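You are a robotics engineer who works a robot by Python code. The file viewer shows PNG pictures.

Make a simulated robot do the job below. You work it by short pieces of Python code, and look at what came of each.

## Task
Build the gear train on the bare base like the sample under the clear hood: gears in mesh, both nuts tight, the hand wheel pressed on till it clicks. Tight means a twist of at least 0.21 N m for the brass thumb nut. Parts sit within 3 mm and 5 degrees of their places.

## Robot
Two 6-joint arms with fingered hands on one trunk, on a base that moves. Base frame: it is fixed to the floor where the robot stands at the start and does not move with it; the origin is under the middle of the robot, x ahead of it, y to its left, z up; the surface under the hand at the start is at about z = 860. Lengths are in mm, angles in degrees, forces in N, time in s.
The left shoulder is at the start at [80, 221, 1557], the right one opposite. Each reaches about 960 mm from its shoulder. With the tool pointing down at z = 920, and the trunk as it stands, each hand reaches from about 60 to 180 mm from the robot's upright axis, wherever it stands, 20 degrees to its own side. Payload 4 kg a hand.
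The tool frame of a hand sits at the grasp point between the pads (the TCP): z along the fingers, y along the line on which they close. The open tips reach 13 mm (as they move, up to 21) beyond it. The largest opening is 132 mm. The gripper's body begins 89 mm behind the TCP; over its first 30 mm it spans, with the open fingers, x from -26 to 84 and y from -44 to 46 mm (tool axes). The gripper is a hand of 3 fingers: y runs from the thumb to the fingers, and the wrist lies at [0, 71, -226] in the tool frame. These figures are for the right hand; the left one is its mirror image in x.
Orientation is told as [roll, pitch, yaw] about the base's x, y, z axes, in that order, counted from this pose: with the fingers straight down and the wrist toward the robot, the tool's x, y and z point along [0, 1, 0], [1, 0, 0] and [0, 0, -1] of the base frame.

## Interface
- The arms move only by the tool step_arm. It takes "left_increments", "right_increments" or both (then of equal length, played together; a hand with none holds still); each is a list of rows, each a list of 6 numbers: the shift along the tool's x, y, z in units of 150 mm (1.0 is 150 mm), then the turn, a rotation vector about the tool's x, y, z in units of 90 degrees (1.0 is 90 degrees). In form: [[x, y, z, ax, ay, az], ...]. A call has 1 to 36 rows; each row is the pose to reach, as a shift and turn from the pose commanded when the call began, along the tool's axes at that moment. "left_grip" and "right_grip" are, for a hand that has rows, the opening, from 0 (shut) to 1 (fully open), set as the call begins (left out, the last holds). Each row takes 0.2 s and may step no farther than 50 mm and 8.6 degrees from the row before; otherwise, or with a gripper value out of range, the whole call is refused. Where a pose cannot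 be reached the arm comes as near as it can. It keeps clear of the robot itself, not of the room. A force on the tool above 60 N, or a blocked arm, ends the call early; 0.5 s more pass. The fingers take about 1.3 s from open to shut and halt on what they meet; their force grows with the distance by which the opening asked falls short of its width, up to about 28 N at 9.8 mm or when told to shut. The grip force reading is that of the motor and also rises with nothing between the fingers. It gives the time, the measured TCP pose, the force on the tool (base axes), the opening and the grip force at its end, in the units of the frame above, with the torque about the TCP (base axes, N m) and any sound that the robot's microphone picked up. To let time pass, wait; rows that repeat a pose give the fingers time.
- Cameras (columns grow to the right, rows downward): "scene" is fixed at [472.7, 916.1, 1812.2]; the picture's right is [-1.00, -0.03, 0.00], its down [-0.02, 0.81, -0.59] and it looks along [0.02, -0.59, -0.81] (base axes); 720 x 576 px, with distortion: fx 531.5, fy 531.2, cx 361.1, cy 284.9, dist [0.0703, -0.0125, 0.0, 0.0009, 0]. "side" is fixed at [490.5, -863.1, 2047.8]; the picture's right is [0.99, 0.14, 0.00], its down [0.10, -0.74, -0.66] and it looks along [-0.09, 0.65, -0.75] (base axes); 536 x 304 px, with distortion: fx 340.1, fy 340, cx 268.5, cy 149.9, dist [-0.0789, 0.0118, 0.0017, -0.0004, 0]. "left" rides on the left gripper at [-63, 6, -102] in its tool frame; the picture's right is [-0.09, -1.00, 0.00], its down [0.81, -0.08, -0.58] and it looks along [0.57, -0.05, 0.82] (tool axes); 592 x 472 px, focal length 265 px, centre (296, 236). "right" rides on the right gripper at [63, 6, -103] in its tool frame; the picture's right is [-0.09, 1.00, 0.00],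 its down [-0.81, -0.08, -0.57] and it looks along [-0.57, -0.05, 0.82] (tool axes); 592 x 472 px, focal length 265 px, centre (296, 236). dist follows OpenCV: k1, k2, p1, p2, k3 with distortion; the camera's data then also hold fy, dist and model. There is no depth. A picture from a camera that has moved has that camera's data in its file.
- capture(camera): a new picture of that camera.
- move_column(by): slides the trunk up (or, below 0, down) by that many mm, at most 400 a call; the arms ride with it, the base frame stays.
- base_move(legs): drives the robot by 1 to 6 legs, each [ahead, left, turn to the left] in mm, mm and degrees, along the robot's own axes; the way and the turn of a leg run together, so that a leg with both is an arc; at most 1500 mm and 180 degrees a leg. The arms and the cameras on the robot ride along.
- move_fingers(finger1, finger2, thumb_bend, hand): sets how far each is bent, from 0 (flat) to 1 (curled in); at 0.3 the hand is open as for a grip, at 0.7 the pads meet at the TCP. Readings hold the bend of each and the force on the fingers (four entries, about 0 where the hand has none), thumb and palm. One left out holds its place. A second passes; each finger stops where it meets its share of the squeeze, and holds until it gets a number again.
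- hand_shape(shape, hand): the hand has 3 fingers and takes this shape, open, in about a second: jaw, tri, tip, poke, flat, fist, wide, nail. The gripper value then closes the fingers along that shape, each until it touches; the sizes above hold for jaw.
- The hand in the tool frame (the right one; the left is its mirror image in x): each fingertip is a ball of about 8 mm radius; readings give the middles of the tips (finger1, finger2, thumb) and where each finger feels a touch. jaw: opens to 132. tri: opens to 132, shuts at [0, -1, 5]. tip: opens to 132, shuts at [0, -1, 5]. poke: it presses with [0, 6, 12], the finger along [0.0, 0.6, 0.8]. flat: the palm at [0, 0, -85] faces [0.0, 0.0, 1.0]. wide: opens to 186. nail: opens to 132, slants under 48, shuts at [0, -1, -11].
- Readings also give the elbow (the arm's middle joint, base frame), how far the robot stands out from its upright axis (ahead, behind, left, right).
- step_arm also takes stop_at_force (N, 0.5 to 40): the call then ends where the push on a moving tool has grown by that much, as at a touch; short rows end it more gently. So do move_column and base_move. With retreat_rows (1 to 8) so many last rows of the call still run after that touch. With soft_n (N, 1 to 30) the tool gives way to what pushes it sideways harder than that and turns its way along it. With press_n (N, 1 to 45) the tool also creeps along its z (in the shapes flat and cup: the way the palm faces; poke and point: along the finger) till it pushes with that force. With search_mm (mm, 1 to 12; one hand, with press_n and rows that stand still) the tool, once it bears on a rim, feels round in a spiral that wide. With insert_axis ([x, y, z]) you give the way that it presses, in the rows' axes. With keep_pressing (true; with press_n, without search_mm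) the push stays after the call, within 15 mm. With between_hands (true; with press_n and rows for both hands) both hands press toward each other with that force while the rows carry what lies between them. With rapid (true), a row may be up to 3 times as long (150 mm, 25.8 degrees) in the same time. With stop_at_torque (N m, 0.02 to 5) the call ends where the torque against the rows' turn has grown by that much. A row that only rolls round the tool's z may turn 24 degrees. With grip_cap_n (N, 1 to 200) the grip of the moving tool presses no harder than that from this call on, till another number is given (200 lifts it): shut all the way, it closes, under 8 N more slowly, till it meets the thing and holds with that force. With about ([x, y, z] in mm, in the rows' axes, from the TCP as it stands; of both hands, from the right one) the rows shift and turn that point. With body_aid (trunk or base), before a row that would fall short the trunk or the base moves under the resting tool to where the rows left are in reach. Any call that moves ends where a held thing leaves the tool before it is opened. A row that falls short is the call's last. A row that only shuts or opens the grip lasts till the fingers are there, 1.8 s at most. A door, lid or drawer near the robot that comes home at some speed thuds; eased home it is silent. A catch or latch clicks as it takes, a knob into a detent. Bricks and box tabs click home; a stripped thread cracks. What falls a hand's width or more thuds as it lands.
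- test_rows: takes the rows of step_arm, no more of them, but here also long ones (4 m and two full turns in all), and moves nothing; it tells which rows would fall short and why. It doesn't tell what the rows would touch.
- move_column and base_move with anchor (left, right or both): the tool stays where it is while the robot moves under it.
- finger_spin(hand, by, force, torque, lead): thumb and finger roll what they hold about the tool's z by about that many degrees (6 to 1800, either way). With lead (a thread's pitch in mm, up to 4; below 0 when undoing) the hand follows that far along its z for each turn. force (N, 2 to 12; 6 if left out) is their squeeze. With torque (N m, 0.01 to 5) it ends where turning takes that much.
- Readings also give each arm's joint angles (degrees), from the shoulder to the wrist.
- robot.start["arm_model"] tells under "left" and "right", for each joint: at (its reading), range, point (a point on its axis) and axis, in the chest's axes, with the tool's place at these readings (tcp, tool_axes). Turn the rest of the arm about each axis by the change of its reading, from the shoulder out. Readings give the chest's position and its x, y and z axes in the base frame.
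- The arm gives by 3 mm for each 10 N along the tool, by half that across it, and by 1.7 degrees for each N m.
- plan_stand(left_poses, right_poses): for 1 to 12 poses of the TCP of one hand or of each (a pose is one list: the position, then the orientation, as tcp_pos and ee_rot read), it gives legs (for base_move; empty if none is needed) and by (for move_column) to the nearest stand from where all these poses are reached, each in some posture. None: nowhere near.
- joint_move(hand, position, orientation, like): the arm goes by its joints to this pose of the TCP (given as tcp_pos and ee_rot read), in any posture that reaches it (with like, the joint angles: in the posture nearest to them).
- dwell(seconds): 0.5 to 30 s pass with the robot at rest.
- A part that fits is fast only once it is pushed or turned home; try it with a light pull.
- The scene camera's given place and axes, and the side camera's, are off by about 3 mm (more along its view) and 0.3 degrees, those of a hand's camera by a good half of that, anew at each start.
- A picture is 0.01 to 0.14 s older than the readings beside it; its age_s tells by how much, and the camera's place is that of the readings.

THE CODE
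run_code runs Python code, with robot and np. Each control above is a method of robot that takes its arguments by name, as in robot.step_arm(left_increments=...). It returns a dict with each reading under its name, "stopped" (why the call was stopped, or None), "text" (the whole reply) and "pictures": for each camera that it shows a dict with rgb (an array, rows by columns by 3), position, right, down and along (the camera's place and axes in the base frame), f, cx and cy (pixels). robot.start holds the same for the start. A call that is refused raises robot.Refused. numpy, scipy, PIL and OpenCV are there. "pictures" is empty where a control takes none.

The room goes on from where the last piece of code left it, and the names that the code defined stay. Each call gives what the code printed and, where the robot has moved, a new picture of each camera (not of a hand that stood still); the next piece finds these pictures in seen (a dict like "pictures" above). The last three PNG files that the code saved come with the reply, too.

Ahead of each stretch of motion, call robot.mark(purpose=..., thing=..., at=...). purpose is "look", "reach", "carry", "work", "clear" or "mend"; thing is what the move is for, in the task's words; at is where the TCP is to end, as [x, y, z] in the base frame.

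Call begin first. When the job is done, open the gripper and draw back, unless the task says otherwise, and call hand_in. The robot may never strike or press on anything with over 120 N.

Request:
begin()

```text
The code runs in /workdir/runs/start0.
time_s: 0.0
left_tcp_pos: [443.6, 594.8, 941.4]
left_ee_rot: [-0.1, 0.1, 0.1]
left_contact_force: [0.4, 0.2, 0.0]
left_ft_torque: [-0.05, -0.01, -0.03]
left_grip_width: 131.7
left_grasp_force: 0.0
left_shape: jaw
left_bend: [0.3, 0.3, 0.3]
left_finger forces: [0.0, 0.0, 0.0, 0.0, 0.0, 0.0]
left_fingertips: [[-11.4, 73.9, 5.2], [11.7, 74.2, 4.7], [-0.1, -75.5, 4.3]]
left_joint angles: [40.9, 33.2, 0.0, 47.2, -26.6, -110.5, -43.5]
left_elbow: [259.2, 375.8, 1265.7]
right_tcp_pos: [584.8, -92.1, 942.5]
right_ee_rot: [-0.1, 0.1, 0.0]
right_contact_force: [-0.1, 0.7, -0.1]
right_ft_torque: [0.01, 0.0, -0.01]
right_grip_width: 132.0
right_grasp_force: 0.1
right_shape: jaw
right_bend: [0.3, 0.3, 0.3]
right_finger forces: [0.1, 0.1, 0.0, 0.0, 0.1, 0.1]
right_fingertips: [[12.2, 74.3, 4.8], [-12.5, 73.8, 5.1], [-0.6, -75.3, 4.0]]
right_joint angles: [-12.6, 38.1, 0.0, 38.7, 9.0, -115.8, 13.7]
right_elbow: [335.0, -164.1, 1284.6]
trunk travel left (down, up): [-809.0, 31.0]
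robot x, y, heading: [-1.6, 2.2, -0.1]
stands out: [716.0, 290.0, 649.0, 304.0]
chest position: [5.6, 1.2, 1557.2]
chest axes: [[1.0, 0.0, -0.0031], [0.0, 1.0, -0.0014], [0.0031, 0.0014, 1.0]]
at 0 s; pictures: scene, right, left, side
```

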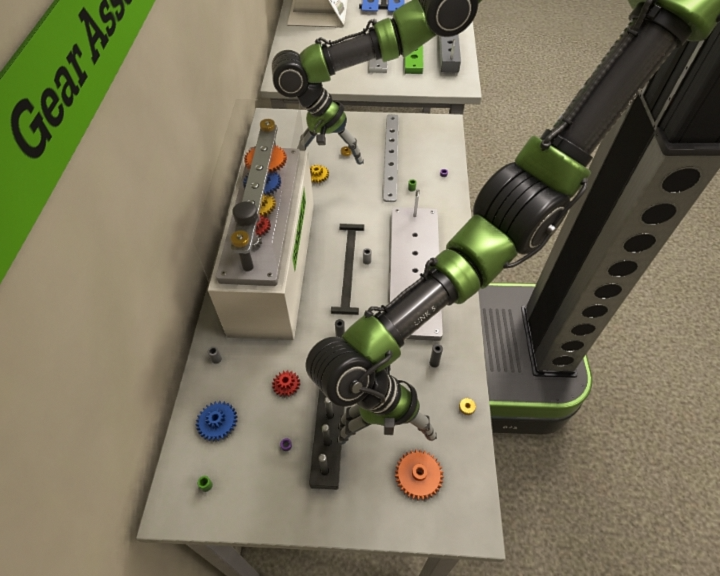

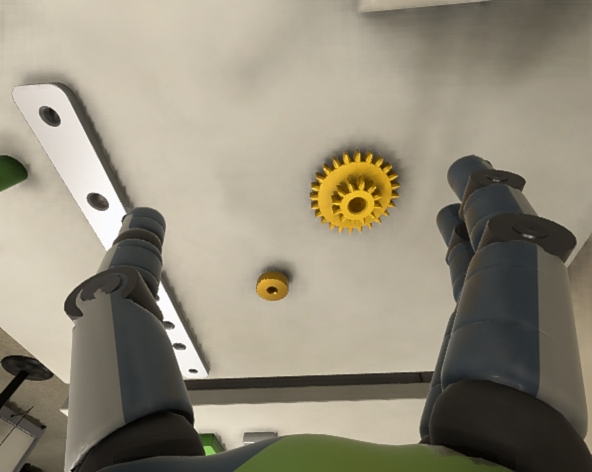

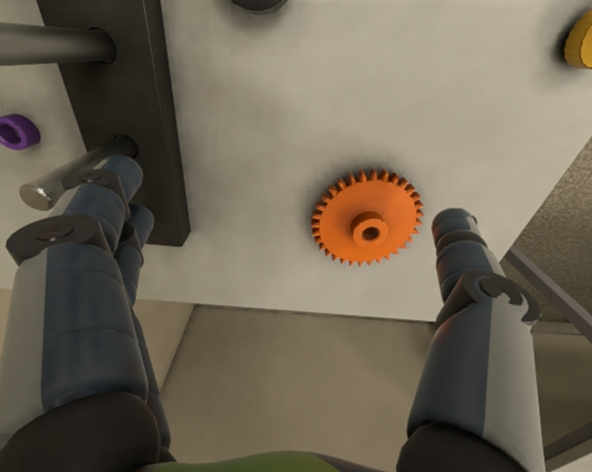

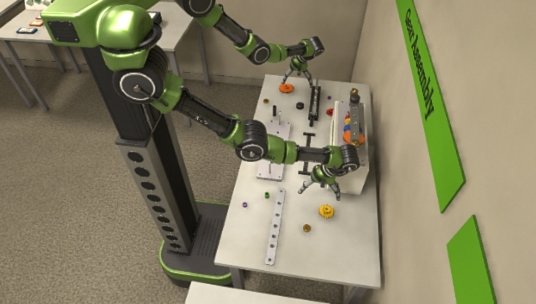

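```python
from PIL import Image
import cv2, json
print(robot.start.keys())
P=robot.start['pictures']
for k,v in P.items():
    print(k,{a:b for a,b in v.items() if a!='rgb'})
def crop(img,x0,y0,x1,y1,s,name):
    im=Image.fromarray(img[y0:y1,x0:x1]).resize(((x1-x0)*s,(y1-y0)*s),Image.BICUBIC); im.save(name)
sc=P['scene']['rgb']
crop(sc,200,90,340,350,5,'a.png')
crop(sc,300,100,480,380,4,'b.png')
crop(sc,170,300,490,520,4,'c.png')
print(robot.start['arm_model'])
```

```text
dict_keys(['stopped', 'text', 'time_s', 'left_tcp_pos', 'left_ee_rot', 'left_contact_force', 'left_ft_torque', 'left_grip_width', 'left_grasp_force', 'left_shape', 'left_bend', 'left_finger forces', 'left_fingertips', 'left_joint angles', 'left_elbow', 'right_tcp_pos', 'right_ee_rot', 'right_contact_force', 'right_ft_torque', 'right_grip_width', 'right_grasp_force', 'right_shape', 'right_bend', 'right_finger forces', 'right_fingertips', 'right_joint angles', 'right_elbow', 'trunk travel left (down, up)', 'robot x, y, heading', 'stands out', 'chest position', 'chest axes', 'pictures', 'arm_model'])
scene {'position': array([ 472.7,  916.1, 1812.2]), 'right': array([-0.9995, -0.0309,  0.    ]), 'down': array([-0.0249,  0.805 , -0.5928]), 'along': array([ 0.0183, -0.5925, -0.8053]), 'f': 531.5, 'cx': 361.1, 'cy': 284.9, 'fy': 531.2, 'dist': array([ 0.0703, -0.0125,  0.    ,  0.0009,  0.    ]), 'model': 'radial', 'age_s': 0.106}
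right {'position': array([ 589.5,  -28.5, 1044.6]), 'right': array([ 9.956e-01, -9.360e-02, -4.000e-04]), 'down': array([-0.0764, -0.8144,  0.5752]), 'along': array([-0.0542, -0.5726, -0.818 ]), 'f': 265.0, 'cx': 296.0, 'cy': 236.0, 'age_s': 0.048}
left {'position': array([ 448. ,  531.6, 1044. ]), 'right': array([-9.957e-01, -9.260e-02,  5.000e-04]), 'down': array([-0.0756,  0.8157,  0.5734]), 'along': array([-0.0535,  0.5709, -0.8193]), 'f': 265.0, 'cx': 296.0, 'cy': 236.0, 'age_s': 0.025}
side {'position': array([ 490.5, -863.1, 2047.8]), 'right': array([0.9908, 0.1353, 0.    ]), 'down': array([ 0.1015, -0.7435, -0.661 ]), 'along': array([-0.0894,  0.6549, -0.7504]), 'f': 340.1, 'cx': 268.5, 'cy': 149.9, 'fy': 340.0, 'dist': array([-0.0789,  0.0118,  0.0017, -0.0004,  0.    ]), 'model': 'radial', 'age_s': 0.095}
{'left': {'at': [40.85, 33.24, 0.0, 47.21, -26.62, -110.54, -43.54], 'range': [[-107.0, 107.0], [-66.0, 124.0], [0.0, 0.0], [2.0, 147.0], [-164.0, 164.0], [-115.0, 115.0], [-172.0, 172.0]], 'point': [[74.9, 218.5, 104.3], [75.2, 218.7, 0.7], [122.2, 259.2, -93.2], [255.6, 374.3, -291.4], [332.7, 440.9, -346.6], [506.3, 590.9, -384.5], [461.5, 591.0, -438.3]], 'axis': [[-0.0031, -0.0014, 1.0], [0.6541, -0.7564, 0.001], [0.0, 0.0, 0.0], [0.6541, -0.7564, 0.001], [-0.7464, -0.6453, 0.1627], [0.5299, -0.7242, -0.4412], [0.6388, -0.0012, 0.7693]], 'slides': [False, False, False, False, False, False, False], 'tcp': [436.7, 591.3, -610.5], 'tool_axes': [[0.0, 1.0, 0.0016], [1.0, 0.0, 0.0051], [0.0051, 0.0016, -1.0]]}, 'right': {'at': [-12.63, 38.09, 0.0, 38.73, 8.97, -115.75, 13.66], 'range': [[-107.0, 107.0], [-66.0, 124.0], [0.0, 0.0], [2.0, 147.0], [-164.0, 164.0], [-115.0, 115.0], [-172.0, 172.0]], 'point': [[74.9, -223.1, 103.7], [75.2, -223.0, 0.1], [143.2, -207.7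, -88.2], [331.0, -165.5, -270.8], [426.7, -144.0, -332.3], [647.8, -94.4, -384.6], [603.1, -94.4, -438.5]], 'axis': [[0.0031, 0.0014, -1.0], [0.2186, -0.9758, -0.0007], [0.0, 0.0, 0.0], [0.2186, -0.9758, -0.0007], [0.9508, 0.2131, -0.2247], [0.1817, -0.9715, -0.1525], [-0.639, 0.0013, -0.7692]], 'slides': [False, False, False, False, False, False, False], 'tcp': [578.2, -94.1, -610.6], 'tool_axes': [[-0.0001, 1.0, 0.0017], [1.0, 0.0001, 0.0049], [0.0049, 0.0017, -1.0]]}}
at 0 s; pictures: a.png, b.png, c.png
```

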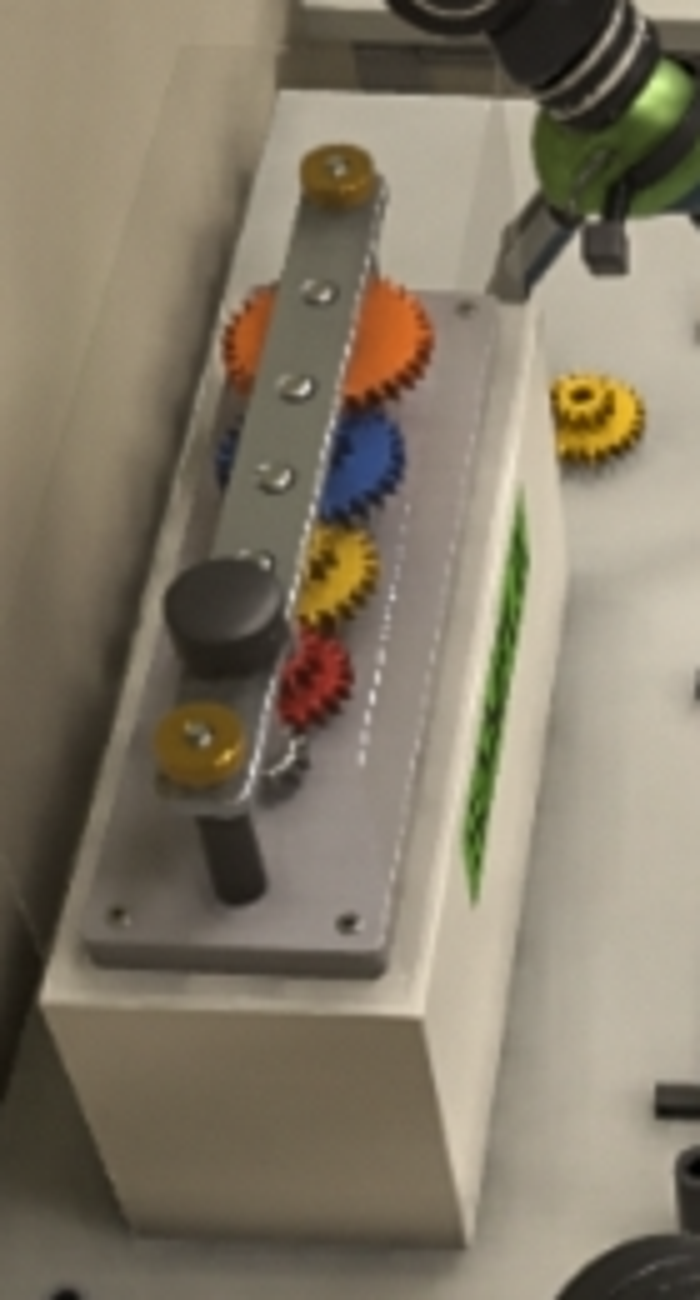

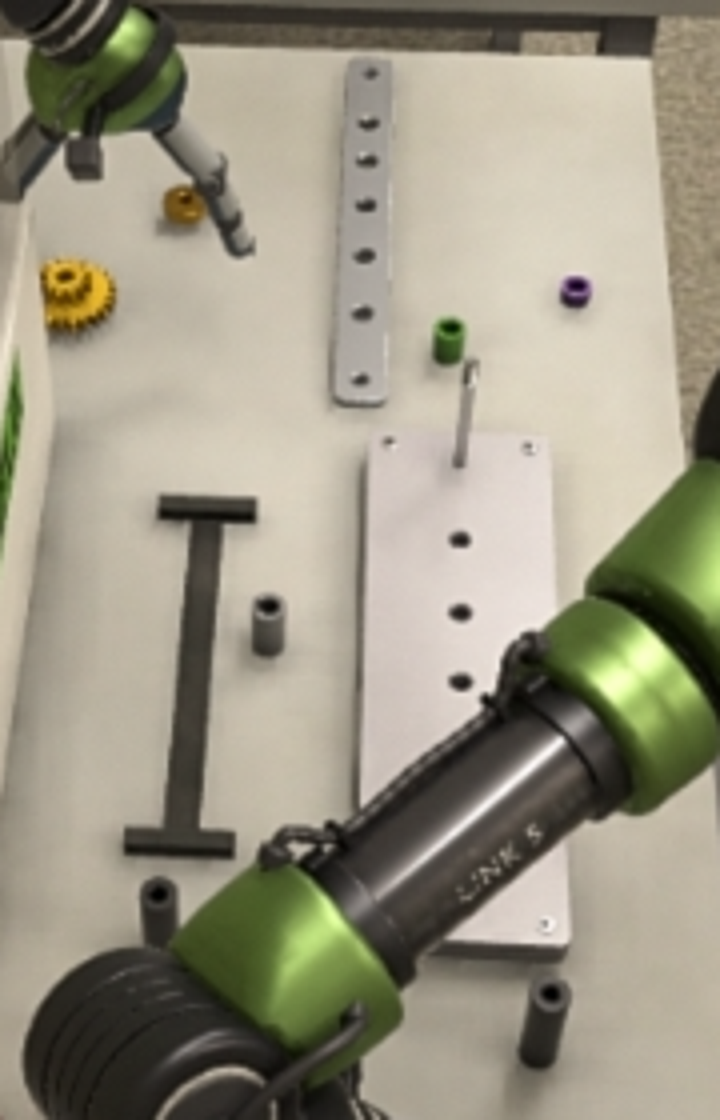

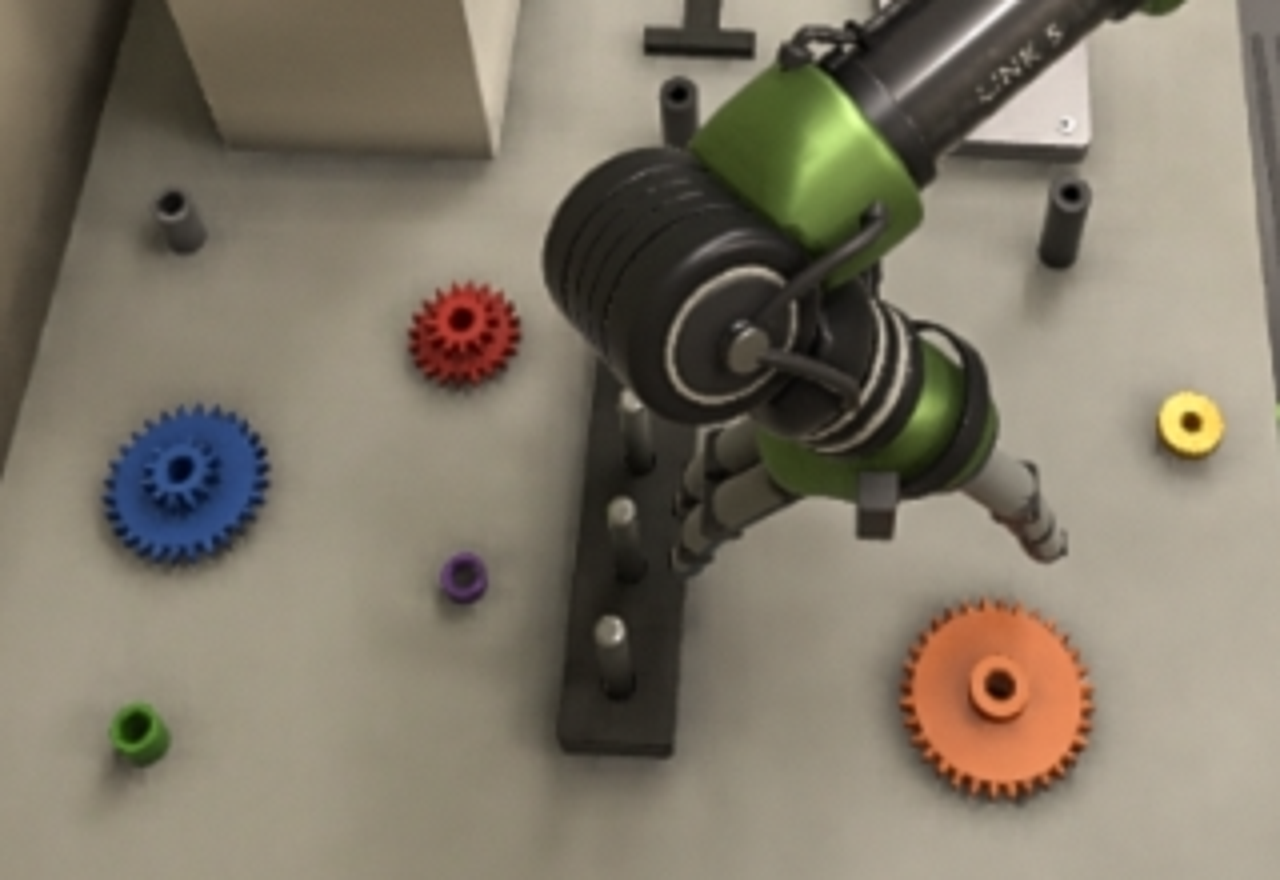

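```python
sd=P['side']['rgb']
crop(sd,230,60,390,180,7,'a.png')
crop(sd,215,160,390,280,7,'b.png')
crop(sd,320,75,385,200,10,'c.png')
```

```text
at 0 s; pictures: a.png, b.png, c.png
```

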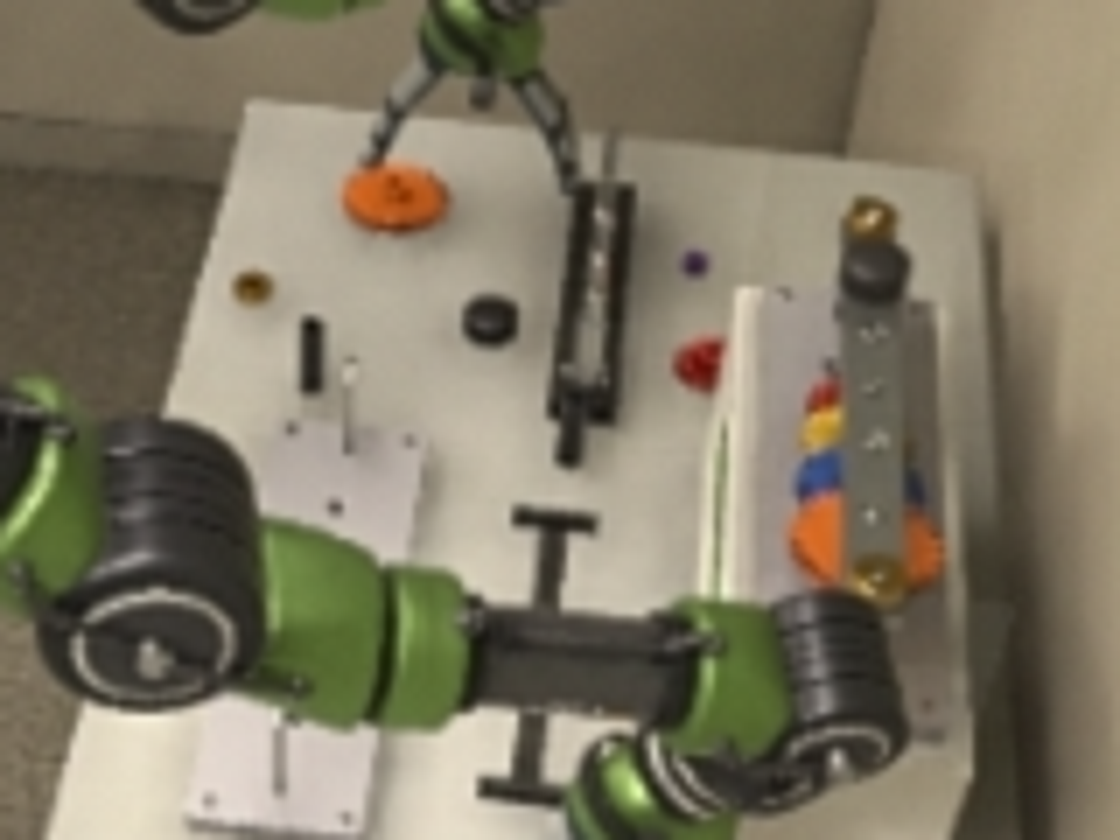

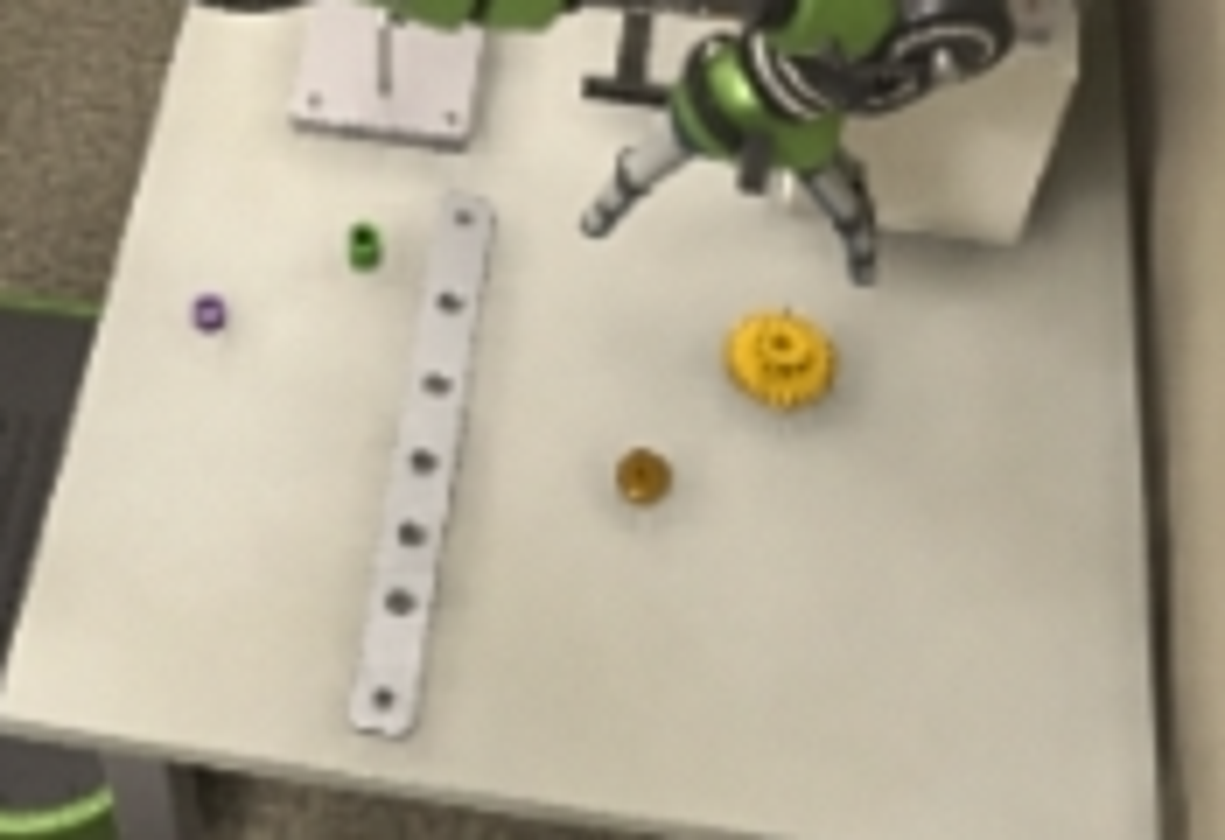

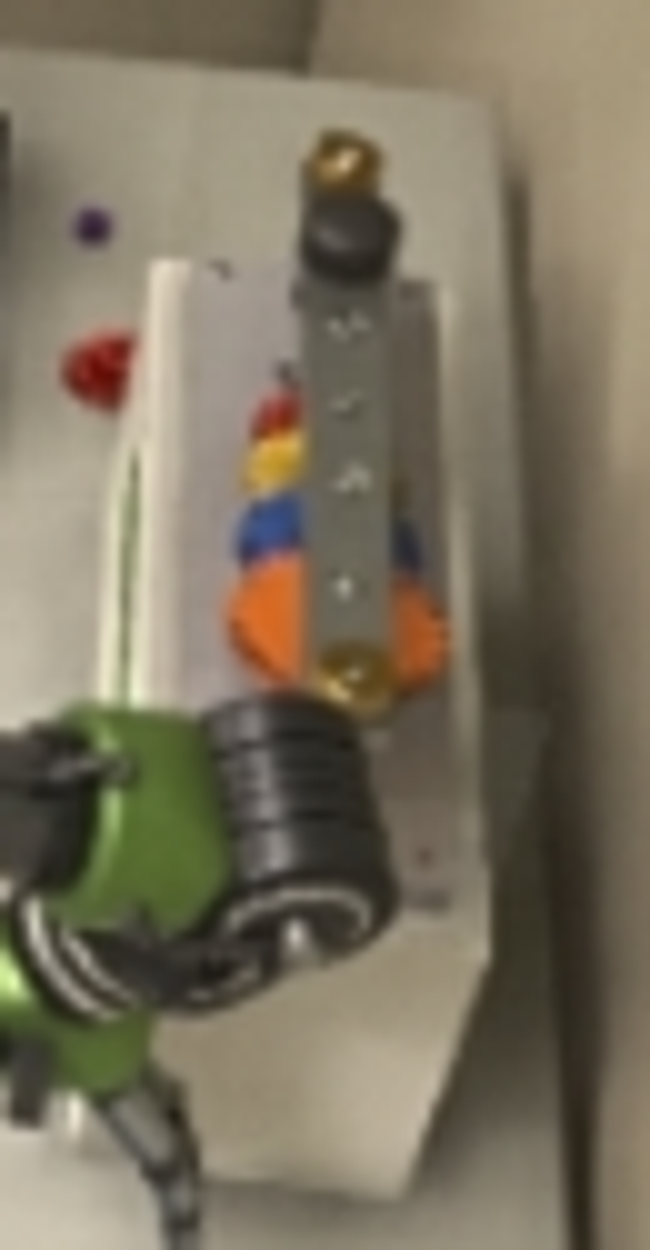

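```python
from scipy.spatial.transform import Rotation as Rot
np.set_printoptions(precision=1,suppress=True,linewidth=160)
def Kd(c):
    K=np.array([[c['f'],0,c['cx']],[0,c.get('fy',c['f']),c['cy']],[0,0,1.]])
    d=np.array(c.get('dist',np.zeros(5)),float)
    return K,d
def Rc(c):
    M=np.array([c['right'],c['down'],c['along']],float)
    U,S,Vt=np.linalg.svd(M); return U@Vt
def ray(c,u,v):
    K,d=Kd(c)
    p=cv2.undistortPoints(np.array([[[u,v]]],float),K,d)[0,0]
    r=Rc(c).T@np.array([p[0],p[1],1.]); return np.array(c['position'],float),r/np.linalg.norm(r)
def onz(c,u,v,z):
    o,r=ray(c,u,v); return o+r*(z-o[2])/r[2]
def proj(c,X):
    X=np.atleast_2d(np.array(X,float)); K,d=Kd(c)
    Y=(X-np.array(c['position']))@Rc(c).T
    p,_=cv2.projectPoints(Y,np.zeros(3),np.zeros(3),K,d); return p[:,0,:].squeeze()
def tri(*obs):
    A=np.zeros((3,3));b=np.zeros(3);rs=[]
    for c,u,v in obs:
        o,r=ray(c,u,v);M=np.eye(3)-np.outer(r,r);A+=M;b+=M@o;rs.append((o,M))
    X=np.linalg.solve(A,b); return X,[round(float(np.linalg.norm(M@(X-o))),1) for o,M in rs]
S0=P['scene'];D0=P['side'];L0=P['left'];R0=P['right']
def sa(x,y): return (S0,200+(x+.5)/5-.5,90+(y+.5)/5-.5)
def sb(x,y): return (S0,300+(x+.5)/4-.5,100+(y+.5)/4-.5)
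def scc(x,y): return (S0,170+(x+.5)/4-.5,300+(y+.5)/4-.5)
def da(x,y): return (D0,230+(x+.5)/7-.5,60+(y+.5)/7-.5)
def db(x,y): return (D0,215+(x+.5)/7-.5,160+(y+.5)/7-.5)
def dc(x,y): return (D0,320+(x+.5)/10-.5,75+(y+.5)/10-.5)
T={'bridge h0':[sb(371,73),db(383,698),(R0,193,371)],
'bridge h6':[sb(360,379),db(463,217),(R0,50,116)],
'bridge h5':[sb(363,313),db(450,302),(R0,98,202)],
'nutR':[sb(184,197),db(643,474),(R0,272,290)],
'yellow':[sb(66,277),db(781,344),(R0,357,205)],
'greenR':[sb(450,327),db(364,236)],
'purpleR':[sb(576,286),db(209,312)],
'base screw':[sb(390,442),db(451,118)],
'base screw2':[sb(530,447),db(314,100)],
'base screw3':[sb(546,924),da(291,428)],
'studR foot':[sb(460,464),db(385,95)],
'orange':[scc(999,685),da(397,186),(L0,371,233)],
'nutL':[scc(1191,422),da(253,285)],
'pillar top':[scc(1070,192),da(312,322)],
'pillar2 top':[scc(679,92),da(571,400)],
'purpleL':[scc(464,575),da(695,262),(L0,8,131)],
'S nutL':[sa(199,735),dc(345,158)],
'S nutR':[sa(338,167),dc(355,675)],
'S wheel':[sa(224,600),dc(350,225)],
'S a4':[sa(318,292),dc(345,585)],
'S a3':[sa(296,387),dc(350,478)],
'S a2':[sa(275,478),dc(348,402)],
'S screw':[sa(348,922),dc(220,267)],
'S screw2':[sa(118,915),dc(410,290)],
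'axle0':[scc(610,630),(L0,35,196)],
'I':[sb(207,508),db(630,90)],
'I2':[sb(180,842),da(553,520)],
}
for k,v in T.items(): print(k,*tri(*v))
for i,(x,y) in enumerate([(371,73),(368,122),(367,160),(366,205),(365,256),(363,313),(360,379)]): print('bridge',i,onz(*sb(x,y),866))
for i,(x,y) in enumerate([(460,464),(460,540),(460,612),(460,681)]): print('base',i,onz(*sb(x,y),875))
```

```text
bridge h0 [ 424.3 -357.9  869.9] [6.3, 1.0, 6.2]
bridge h6 [432.9 -52.2 871.8] [5.3, 2.0, 6.2]
bridge h5 [ 431.  -112.3  870.9] [5.8, 1.1, 6.1]
nutR [ 549.3 -212.9  876.8] [6.5, 0.7, 6.6]
yellow [ 621.2 -123.9  886.4] [4.9, 2.0, 5.7]
greenR [376.3 -87.8 890.5] [0.4, 0.4]
purpleR [ 293.5 -142.8  876.9] [0.8, 0.8]
base screw [415.3   8.  885.6] [1.4, 1.4]
base screw2 [331.1  10.2 885.9] [1.0, 1.0]
base screw3 [338.3 344.4 884.5] [0.6, 0.6]
studR foot [373.2  22.2 882.7] [1.1, 1.1]
orange [384.5 628.3 887.7] [2.6, 3.3, 4.0]
nutL [288.7 500.8 878.7] [0.8, 0.8]
pillar top [344.7 408.9 928.1] [0.5, 0.5]
pillar2 top [532.3 356.7 924.7] [0.5, 0.5]
purpleL [619.1 584.  873.7] [2.6, 2.7, 4.0]
S nutL [ 697.8  321.3 1133.3] [0.5, 0.5]
S nutR [ 691.2   16.  1133.6] [0.5, 0.5]
S wheel [ 696.5  266.1 1141.6] [0.4, 0.4]
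S a4 [ 692.6   76.3 1120. ] [0.1, 0.1]
S a3 [ 694.5  133.6 1121.9] [1.5, 1.5]
S a2 [ 695.9  181.  1119.4] [1.3, 1.3]
S screw [ 656.8  338.2 1052.9] [0.9, 0.9]
S screw2 [ 741.   336.1 1051.3] [1.8, 1.8]
axle0 [556.9 609.8 925.3] [14.6, 14.6]
I [523.2  53.6 873.4] [0.6, 0.6]
I2 [527.3 291.6 871.6] [0.3, 0.3]
bridge 0 [ 423.5 -373.9  866. ]
bridge 1 [ 425.7 -319.3  866. ]
bridge 2 [ 426.5 -278.5  866. ]
bridge 3 [ 427.2 -231.8  866. ]
bridge 4 [ 427.9 -180.7  866. ]
bridge 5 [ 429.2 -126.1  866. ]
bridge 6 [431.1 -65.6 866. ]
base 0 [371.2  14.7 875. ]
base 1 [372.9  76.  875. ]
base 2 [374.4 131.  875. ]
base 3 [375.8 181.2 875. ]
at 0 s; pictures: none, as the robot has not moved
```

```python
from scipy.optimize import least_squares
AM=robot.start['arm_model']
B0=np.array([[0,1,0],[1,0,0],[0,0,-1.]]).T   # columns tool axes
def R_of(rpy): return Rot.from_euler('xyz',rpy,degrees=True).as_matrix()@B0
def rpy_of(R): return Rot.from_matrix(R@B0.T).as_euler('xyz',degrees=True)
ST=robot.start
def chest(st=None):
    st=st or ST
    return np.array(st['chest position']),np.array(st['chest axes']).T
def rod(a,t):
    K=np.array([[0,-a[2],a[1]],[a[2],0,-a[0]],[-a[1],a[0],0]]);return np.eye(3)+np.sin(t)*K+(1-np.cos(t))*K@K
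MD={}
for h in AM:
    m=AM[h]; ax=np.array(m['axis'],float); n=np.linalg.norm(ax,axis=1); ax[n>0]/=n[n>0,None]
    U,_,Vt=np.linalg.svd(np.array(m['tool_axes']).T)
    MD[h]=(np.array(m['at']),np.array(m['point'],float),ax,np.array(m['tcp'],float),U@Vt,np.array(m['range']))
def fk(h,q,dz=0,full=False):
    at,pt,ax,tcp,Rt,rg=MD[h]
    R=np.eye(3);t=np.zeros(3);pts=[]
    for i in range(7):
        pts.append(R@pt[i]+t)
        if i==2: continue
        Ri=rod(ax[i],np.radians(q[i]-at[i])); ti=pt[i]-Ri@pt[i]
        t=R@ti+t;R=R@Ri
    c,C=chest(); c=c+[0,0,dz]
    if full: return C@(R@tcp+t)+c,C@R@Rt,[C@p+c for p in pts]
    return C@(R@tcp+t)+c,C@R@Rt
IDX=[0,1,3,4,5,6]
def ik(h,p,R,q0=None,dz=0,lim=False):
    q0=np.array(MD[h][0] if q0 is None else q0,float)
    def f(x):
        q=q0.copy();q[IDX]=x;pp,RR=fk(h,q,dz)
        return np.r_[pp-p,200*Rot.from_matrix(RR@R.T).as_rotvec()]
    r=least_squares(f,q0[IDX],method='lm',x_scale=10)
    q=q0.copy();q[IDX]=r.x
    rg=MD[h][5]; marg=np.min(np.minimum(q-rg[:,0],rg[:,1]-q)[IDX])
    return q,np.linalg.norm(r.fun),marg
for h in ('left','right'): print(fk(h,ST[h+'_joint angles'])[0],ST[h+'_tcp_pos'])
pts={'left':{'drive':(378,270,930),'a4':(373,76,930),'studL':(379,330,960),'orange':(385,628,880),'rack':(550,600,920),'blue':(720,540,880),'greenL':(715,645,880),'greyL':(750,420,890),'red':(630,460,880),'nutL':(289,500,870),'pil':(345,409,920)},
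'right':{'drive':(378,270,930),'a4':(373,76,930),'studR':(373,22,960),'yellow':(621,-124,880),'purple':(293,-143,870),'bridge':(428,-210,870),'mid':(376,176,950),'grey':(490,150,900)}}
for h in pts:
  for k,p in pts[h].items():
    s=''
    for sg in (1,-1):
        q=None;o=[]
        for yaw in range(0,181,30):
            q,e,m=ik(h,np.array(p,float),R_of([0,0,sg*yaw]),q)
            o.append(f'{sg*yaw}:{m:.0f}'+('!' if e>1 else ''))
        s+=' '.join(o)+' | '
    print(h,k,s)
```

```text
[439.9 591.7 944.1] [443.6, 594.8, 941.4]
[581.7 -94.  945. ] [584.8, -92.1, 942.5]
left drive 0:-17 30:-15 60:-6 90:9 120:28 150:37 180:8 | 0:-17 -30:-10 -60:3 -90:21 -120:38 -150:25 -180:-24 | 
left a4 0:-13 30:-3 60:13 90:33 120:39 150:-2 180:-48 | 0:-13 -30:-16 -60:-11 -90:1 -120:18 -150:38 -180:32 | 
left studL 0:-20 30:-21 60:-14 90:-0 120:18 150:35 180:22 | 0:-20 -30:-10 -60:6 -90:25 -120:34 -150:7 -180:-38 | 
left orange 0:21 30:10! 60:10! 90:10! 120:-14 150:-30 180:-41 | 0:21 -30:29 -60:44 -90:48 -120:4 -150:-46 -180:-82 | 
left rack 0:10! 30:10! 60:10! 90:10! 120:10! 150:-7 180:-25 | 0:10! -30:10! -60:10! -90:-20 -120:-30 -150:-31 -180:-25 | 
left blue 0:10! 30:10! 60:10! 90:10! 120:10! 150:10! 180:10! | 0:10! -30:10! -60:10! -90:10! -120:10! -150:5! -180:-77! | 
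left greenL 0:10! 30:10! 60:10! 90:10! 120:10! 150:10! 180:10! | 0:10! -30:10! -60:10! -90:10! -120:10! -150:-25! -180:-90! | 
left greyL 0:10! 30:10! 60:10! 90:10! 120:10! 150:10! 180:10! | 0:10! -30:10! -60:10! -90:10! -120:10! -150:10! -180:-56! | 
left red 0:10! 30:10! 60:10! 90:10! 120:10! 150:3 180:-17 | 0:10! -30:10! -60:10! -90:10! -120:-12 -150:-20 -180:-17 | 
left nutL 0:6 30:-3 60:-5 90:0 120:11 150:28 180:43 | 0:6 -30:20 -60:39 -90:49 -120:4 -150:-48 -180:-83 | 
left pil 0:-9 30:-15 60:-12 90:-2 120:13 150:33 180:41 | 0:-9 -30:3 -60:20 -90:40 -120:30 -150:-17 -180:-60 | 
right drive 0:10! 30:10! 60:10! 90:10! 120:10! 150:-15 180:-31 | 0:10! -30:-14 -60:-31 -90:-40 -120:-43 -150:-97 -180:-130 | 
right a4 0:-3 30:-11 60:-11 90:-4 120:10 150:27 180:46 | 0:-3 -30:10 -60:28 -90:47 -120:14 -150:-31 -180:-67 | 
right studR 0:-12 30:-19 60:-18 90:-8 120:7 150:26 180:42 | 0:-12 -30:2 -60:19 -90:38 -120:20 -150:-22 -180:-59 | 
right yellow 0:10! 30:10! 60:10! 90:10! 120:-20 150:-33 180:-38 | 0:10! -30:10! -60:10! -90:-14 -120:-30 -150:-37 -180:-49 | 
right purple 0:-5 30:-6 60:-1 90:11 120:28 150:39 180:35 | 0:-5 -30:3 -60:16 -90:35 -120:37 -150:15 -180:-52 | 
right bridge 0:-5 30:-2 60:8 90:23 120:42 150:44 180:-4 | 0:-5 -30:-1 -60:9 -90:25 -120:45 -150:39 -180:-12 | 
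right mid 0:3 30:-5 60:-7 90:-2 120:8 150:24 180:41 | 0:3 -30:16 -60:34 -90:40 -120:1 -150:-40 -180:-73 | 
right grey 0:10! 30:10! 60:10! 90:10! 120:-2 150:-25 180:-36 | 0:10! -30:10 -60:-22 -90:-35 -120:-41 -150:-54 -180:-109 |
at 0 s; pictures: none, as the robot has not moved
```

```python
def sub1(k,p,q):
    pp=p-k*(k@p);qq=q-k*(k@q); return np.arctan2(k@np.cross(pp,qq),pp@qq)
def wrap(a): return (a+180)%360-180
def ika(h,p,R,dz=0,base=(0,0),st=None):
    at,pt,ax,tcp,Rt,rg=MD[h]
    c,C=chest(st); c=c+[base[0],base[1],dz]
    p=C.T@(np.array(p,float)-c-np.array([3.4,2.5,-2.6]));R=C.T@R
    W0=pt[5]; Rd=R@Rt.T; W=p+Rd@(W0-tcp)
    S=pt[1];E=pt[3]
    t0=sub1(ax[0],W0-S,W-S); R0_=rod(ax[0],t0)
    Wl=R0_.T@(W-S); a=E-S;b=W0-E;k=ax[3]
    la,lb,d=np.linalg.norm(a),np.linalg.norm(b),np.linalg.norm(Wl)
    cs=(d*d-la*la-lb*lb)/(2*la*lb)
    if cs>1: return []
    t3=np.arccos(cs)-sub1(k,a,b)
    t1=sub1(ax[1],a+rod(k,t3)@b,Wl)
    Ra=R0_@rod(ax[1],t1)@rod(k,t3); Rw=Ra.T@Rd
    k4,k5,k6=ax[4],ax[5],ax[6]; v=Rw@k6
    out=[]
    ang=np.arccos(np.clip(k4@v,-1,1)); a0=sub1(k5,k4,k6)
    for s in (1,-1):
        t5=s*ang-a0; u=rod(k5,t5)@k6; t4=sub1(k4,u,v)
        R6=(rod(k4,t4)@rod(k5,t5)).T@Rw; t6=sub1(k6,k5,R6@k5)
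        q=wrap(at+np.degrees([t0,t1,0,t3,t4,t5,t6]))
        mm=np.minimum(q-rg[:,0],rg[:,1]-q); mm[3]=min(q[3]-20,mm[3]); out.append((q,np.min(mm[IDX])))
    return sorted(out,key=lambda o:o[0][5])
for h in ('left','right'): print(ika(h,ST[h+'_tcp_pos'],R_of(ST[h+'_ee_rot'])),ST[h+'_joint angles'])
yaws=list(range(-180,181,15))
def table(dz,base=(0,0)):
  print('dz',dz,base,' '*6,' '.join(f'{y:4d}' for y in yaws))
  for h in pts:
    for k,p in pts[h].items():
        o=[]
        for y in yaws:
            s=ika(h,p,R_of([0,0,y]),dz,base)
            o.append('   .' if not s else (f'{s[0][1]:4.0f}' if s[0][1]>0 else '   x'))
        print(f'{h:5s} {k:14s}',' '.join(o))
table(0);table(-150);table(-280)
```

```text
7    2   26   31   25   16    x    .    .    .    .    .    .    .    .    .    .    .    .    .   14   23   30
left  blue              .    .    .    .    .    .    .    .    .    .    .    .    .    .    .    .    .    .    .    .    .    .    .    .    .
left  greenL            .    .    .    .    .    .    .    .    .    .    .    .    .    .    .    .    .    .    .    .    .    .    .    .    .
left  greyL             .    .    .    .    .    .    .    .    .    .    .    .    .    .    .    .    .    .    .    .    .    .    .    .    .
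left  red              23    9    5   23   18    9    .    .    .    .    .    .    .    .    .    .    .    .    .    .    .    .    7   17   23
left  nutL             43   45   32    8    4   29   49   49   38   29   20   12    5    0    x    x    x    x    x    4   11   19   27   37   43
left  pil              40   25    1    8   30   40   40   30   20   11    3    x    x    x    x    x    x    x    x    5   13   22   32   42   40
right drive            36   41   34   14    x   16   37   40   35   28   19    6    .    .    .    .    .    .    .    .    .    8   21   29   36
right a4               45   35   15    x   13   33   46   37   27   18   10    2    x    x    x    x    x    x    x    2    9   17   26   36   45
right studR            41   26    6    x   20   38   38   28   19   10    1    x    x    x    x    x    x    x    x    x    7   16   25   35   41
right yellow           10    1   26   38   34   28   20    7    .    .    .    .    .    .    .    .    .    .    0   16   25   32   37   33   10
right purple           34    4   16   35   37   39   34   24   16    8    2    x    x    x    x    x    x    4   11   18   27   38   38   36   34
right bridge            x   16   39   53   44   34   24   16    9    3    x    x    x    x    x    2    7   14   23   32   42   52   43   22    x
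right mid              41   42   24    4    1   21   39   42   33   24   16    8    2    x    x    x    x    x    x    1    7   15   23   32   41
right grey             40   34   12    x   21   41   39   34   27   18    4    .    .    .    .    .    .    .    .    .   10   22   30   36   40
dz -150 (0, 0)        -180 -165 -150 -135 -120 -105  -90  -75  -60  -45  -30  -15    0   15   30   45   60   75   90  105  120  135  150  165  180
left  drive             3    x   11   12   14   11    1    x    x    x    x    x    x    x    x    x    x    x    x    x    8   15   13   11    3
left  a4               15   17   16    7    x    x    x    x    x    x    x    x    x    x    x    x    x    3   13   18   16   13    x    6   15
left  studL             9    x    3   10   11   13    4    x    x    x    x    x    x    x    x    x    x    x    x    x    x    7   13   11    9
left  orange           31   35   19    2    x   17   33   32   23   15    7    x    x    x    x    x    x    x    x    x    x    6   14   22   31
left  rack             35   20    3    x   16   32   34   26   19   11    5    x    x    x    x    x    x    x    x    3   10   17   25   32   35
left  blue              8   10    x   12    3    .    .    .    .    .    .    .    .    .    .    .    .    .    .    .    .    .    .    .    8
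left  greenL            .    .    .    .    .    .    .    .    .    .    .    .    .    .    .    .    .    .    .    .    .    .    .    .    .
left  greyL            16    x   11   22   15    x    .    .    .    .    .    .    .    .    .    .    .    .    .    .    .    .   13   21   16
left  red              21    3    0   19   35   38   31   23   16   10    5    4    .    .    .    .    1    5    9   15   22   30   37   38   21
left  nutL             27   27   22    3    0   19   27   28   19    9    0    x    x    x    x    x    x    x    x    x    x    x    8   18   27
left  pil              17   15    x    3   16   17   19   10    1    x    x    x    x    x    x    x    x    x    x    x    x    3   12   19   17
right drive            26   33   24    8    x   10   26   32   25   17    9    2    x    x    x    x    x    x    x    x    x    3   10   18   26
right a4               24   24    9    x    7   23   25   17    8    x    x    x    x    x    x    x    x    x    x    x    x    x    8   16   24
right studR            21   17    2    x   12   20   16    8    0    x    x    x    x    x    x    x    x    x    x    x    x    x    6   14   21
right yellow            4    x   16   32   35   27   19   11    3    x    x    x    x    x    x    x    x    1    8   16   24   32   38   22    4
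right purple           12    1    9   12   14   15   16    5    x    x    x    x    x    x    x    x    x    x    x    x    9   16   15   13   12
right bridge            x    9   26   28   24   14    5    x    x    x    x    x    x    x    x    x    x    x    3   13   22   28   26   13    x
right mid              21   27   16    1    x   14   28   22   14    6    x    x    x    x    x    x    x    x    x    x    x    x    5   13   21
right grey             36   23    6    x   13   29   34   26   18   10    2    x    x    x    x    x    x    x    x    x    5   13   21   29   36
dz -280 (0, 0)        -180 -165 -150 -135 -120 -105  -90  -75  -60  -45  -30  -15    0   15   30   45   60   75   90  105  120  135  150  165  180
left  drive             x    x    x    x    x    x    x    x    x    x    x    x    x    x    x    x    x    x    x    x    x    x    x    x    x
left  a4                2    2    x    x    x    x    x    x    x    x    x    x    x    x    x    x    x    x    x    x    3    1    x    1    2
left  studL             x    x    x    x    x    x    x    x    x    x    x    x    x    x    x    x    x    x    x    x    x    x    x    x    x
left  orange           14   20   13    x    x   12   21   15    8    0    x    x    x    x    x    x    x    x    x    x    x    x    x    7   14
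left  rack             22   14    0    x   11   23   18   12    5    x    x    x    x    x    x    x    x    x    x    x    x    3   11   17   22
left  blue             22    5    x   13   30   28   18    x    .    .    .    .    .    .    .    .    .    .    .    .    .   10   23   31   22
left  greenL            .    9    x    7    5    .    .    .    .    .    .    .    .    .    .    .    .    .    .    .    .    .    .    .    .
left  greyL            10    x    7   23   36   31   22    8    .    .    .    .    .    .    .    .    .    .    .    3   20   30   35   26   10
left  red              15    0    x   13   27   22   15    8    1    x    x    x    x    x    x    x    x    x    x    x    7   14   21   27   15
left  nutL              8   12   10    0    x   10   11    9    1    x    x    x    x    x    x    x    x    x    x    x    x    x    x    0    8
left  pil               3    1    x    x    2    4    x    x    x    x    x    x    x    x    x    x    x    x    x    x    x    x    x    0    3
right drive            11   17   17    4    x    6   19   16   10    4    x    x    x    x    x    x    x    x    x    x    x    x    x    5   11
right a4                5    9    4    x    3   10    5    x    x    x    x    x    x    x    x    x    x    x    x    x    x    x    x    x    5
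right studR             x    3    x    x    4    1    x    x    x    x    x    x    x    x    x    x    x    x    x    x    x    x    x    x    x
right yellow            1    x   11   24   18   12    4    x    x    x    x    x    x    x    x    x    x    x    x    2    9   16   22   15    1
right purple            x    x    x    x    x    x    x    x    x    x    x    x    x    x    x    x    x    x    x    x    x    x    x    x    x
right bridge            x    5   10   12    5    x    x    x    x    x    x    x    x    x    x    x    x    x    x    x    4   11   10    7    x
right mid               5    9   10    x    x    8   10    5    x    x    x    x    x    x    x    x    x    x    x    x    x    x    x    x    5
right grey             19   16    3    x    8   21   17   11    4    x    x    x    x    x    x    x    x    x    x    x    x    x    6   13   19
at 0 s; pictures: none, as the robot has not moved
```

```python
crop(sd,295,70,335,135,16,'a.png')
crop(sc,300,380,360,495,9,'b.png')
crop(L0['rgb'],0,0,300,260,4,'c.png')
```

```text
at 0 s; pictures: a.png, b.png, c.png
```

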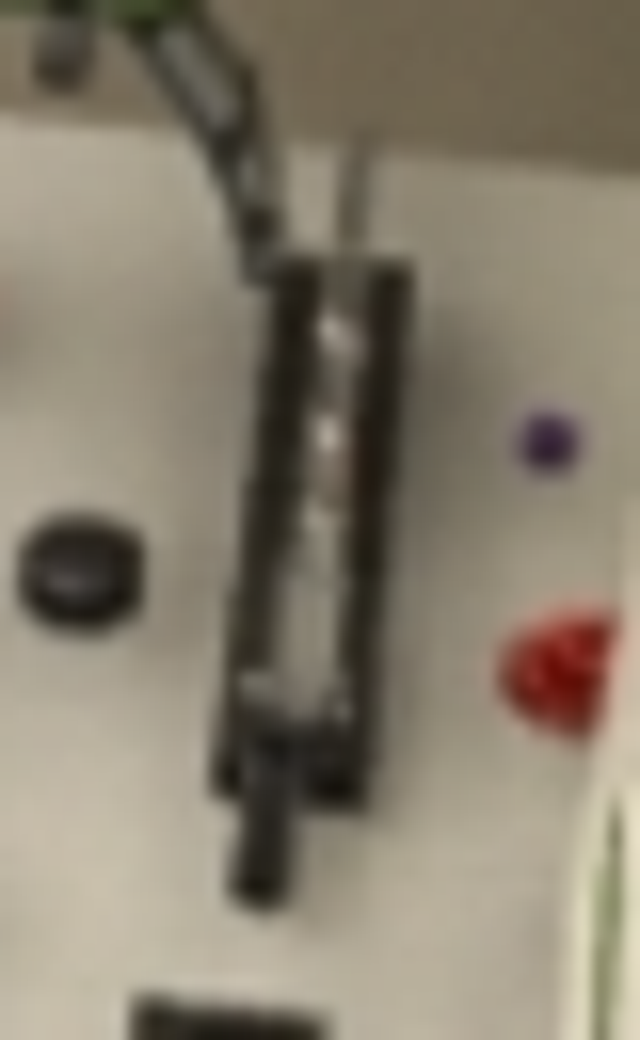

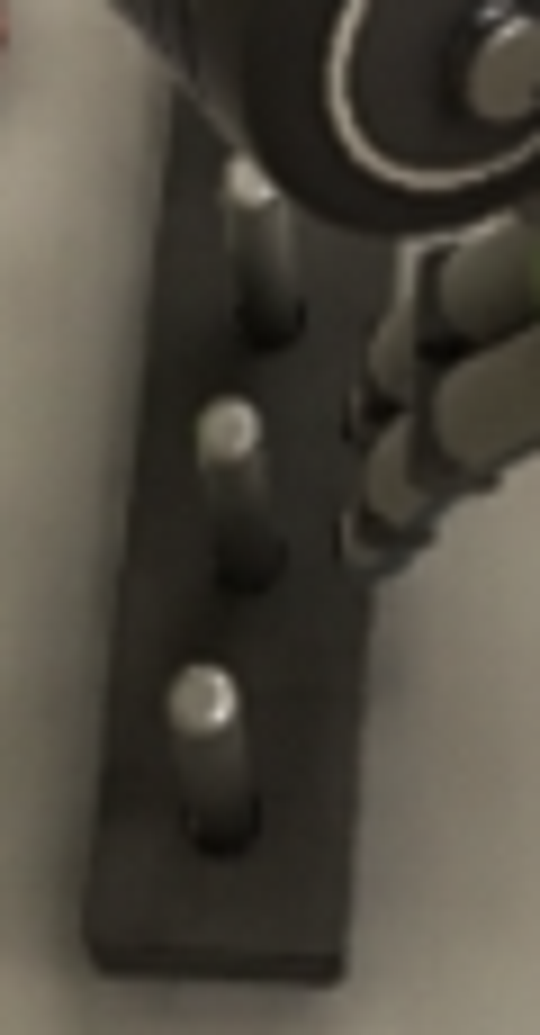

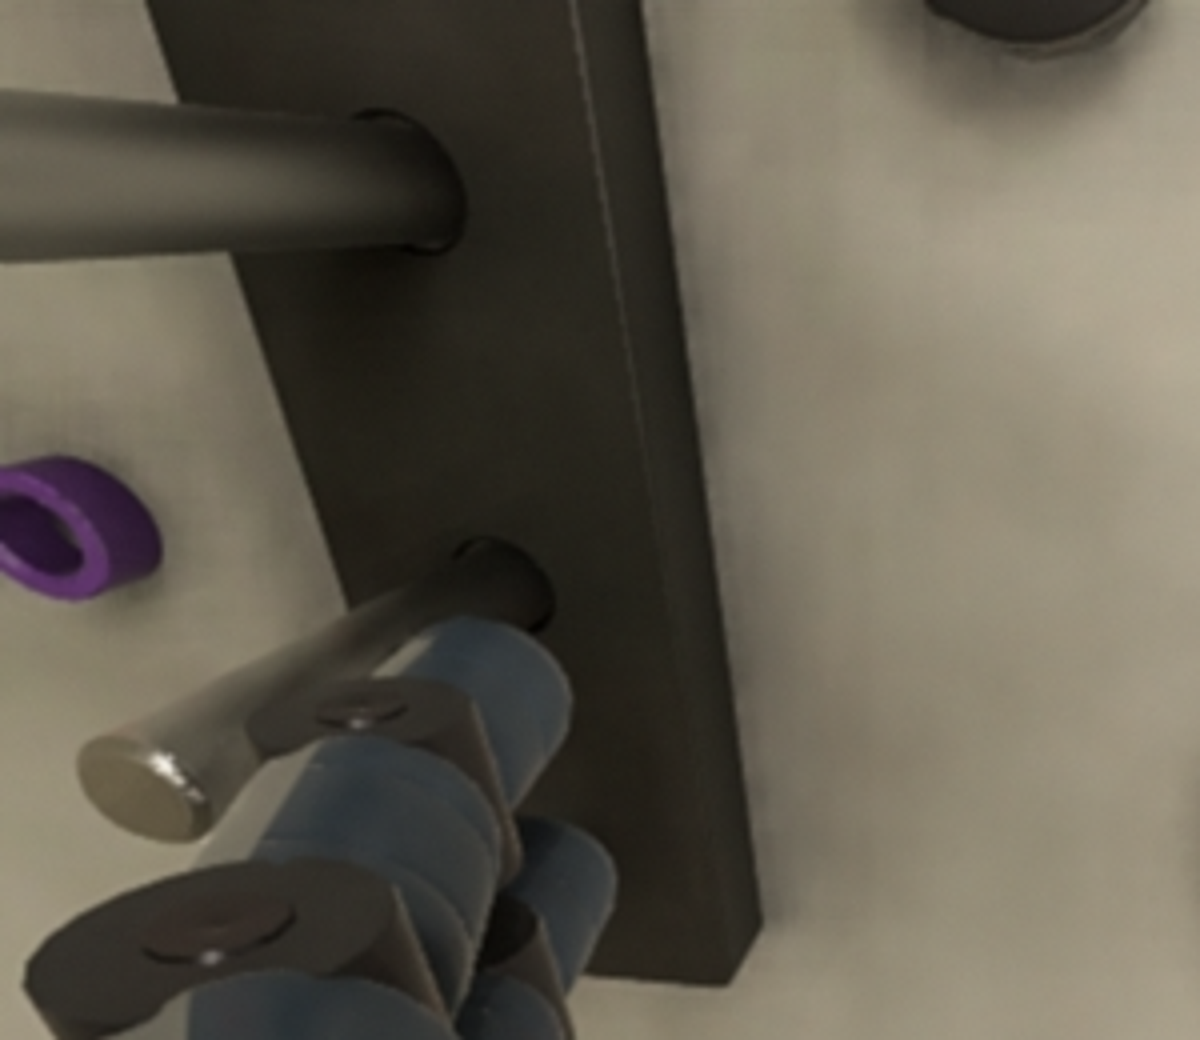

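```python
def cp(c,x0,y0,s): return lambda x,y:(c,x0+(x+.5)/s-.5,y0+(y+.5)/s-.5)
fs=cp(S0,300,380,9);fl=cp(L0,0,0,4);fd=cp(D0,295,70,16)
print(tri(fs(203,700),fl(143,788)),tri(fs(230,432),fl(143,788)),tri(fs(203,700),fd(362,135)))
print(tri(fs(220,820),fl(497,588)),tri(fs(250,560),fl(497,588)),tri(fs(268,320),fl(400,182)))
print('corner',tri(fs(345,952),fl(728,985),fd(275,262)))
for x,y in [(203,700),(230,432),(252,183)]: print(onz(*fs(x,y),955))
for x,y in [(220,820),(250,560),(268,320)]: print(onz(*fs(x,y),885))
print(onz(*fd(295,690),900), onz(*da(490,315),885))
```

```text
(array([556.9, 610.1, 925.2]), [14.6, 14.6]) (array([541.7, 583.8, 955.3]), [1.8, 1.8]) (array([545.8, 631. , 953.8]), [1.4, 1.4])
(array([558.5, 608.9, 843.6]), [13.1, 13.1]) (array([541.5, 584.2, 892.7]), [1.1, 1.1]) (array([540.7, 536.4, 892.4]), [2.3, 2.3])
corner (array([521.8, 654.9, 884.3]), [2.1, 4.0, 3.9])
[544.3 631.4 955. ]
[543.  582.2 955. ]
[542.4 533.2 955. ]
[545.1 630.6 885. ]
[542.9 580.7 885. ]
[542.7 531.4 885. ]
[540.2 414.4 900. ] [469.  483.6 885. ]
at 0 s; pictures: none, as the robot has not moved
```

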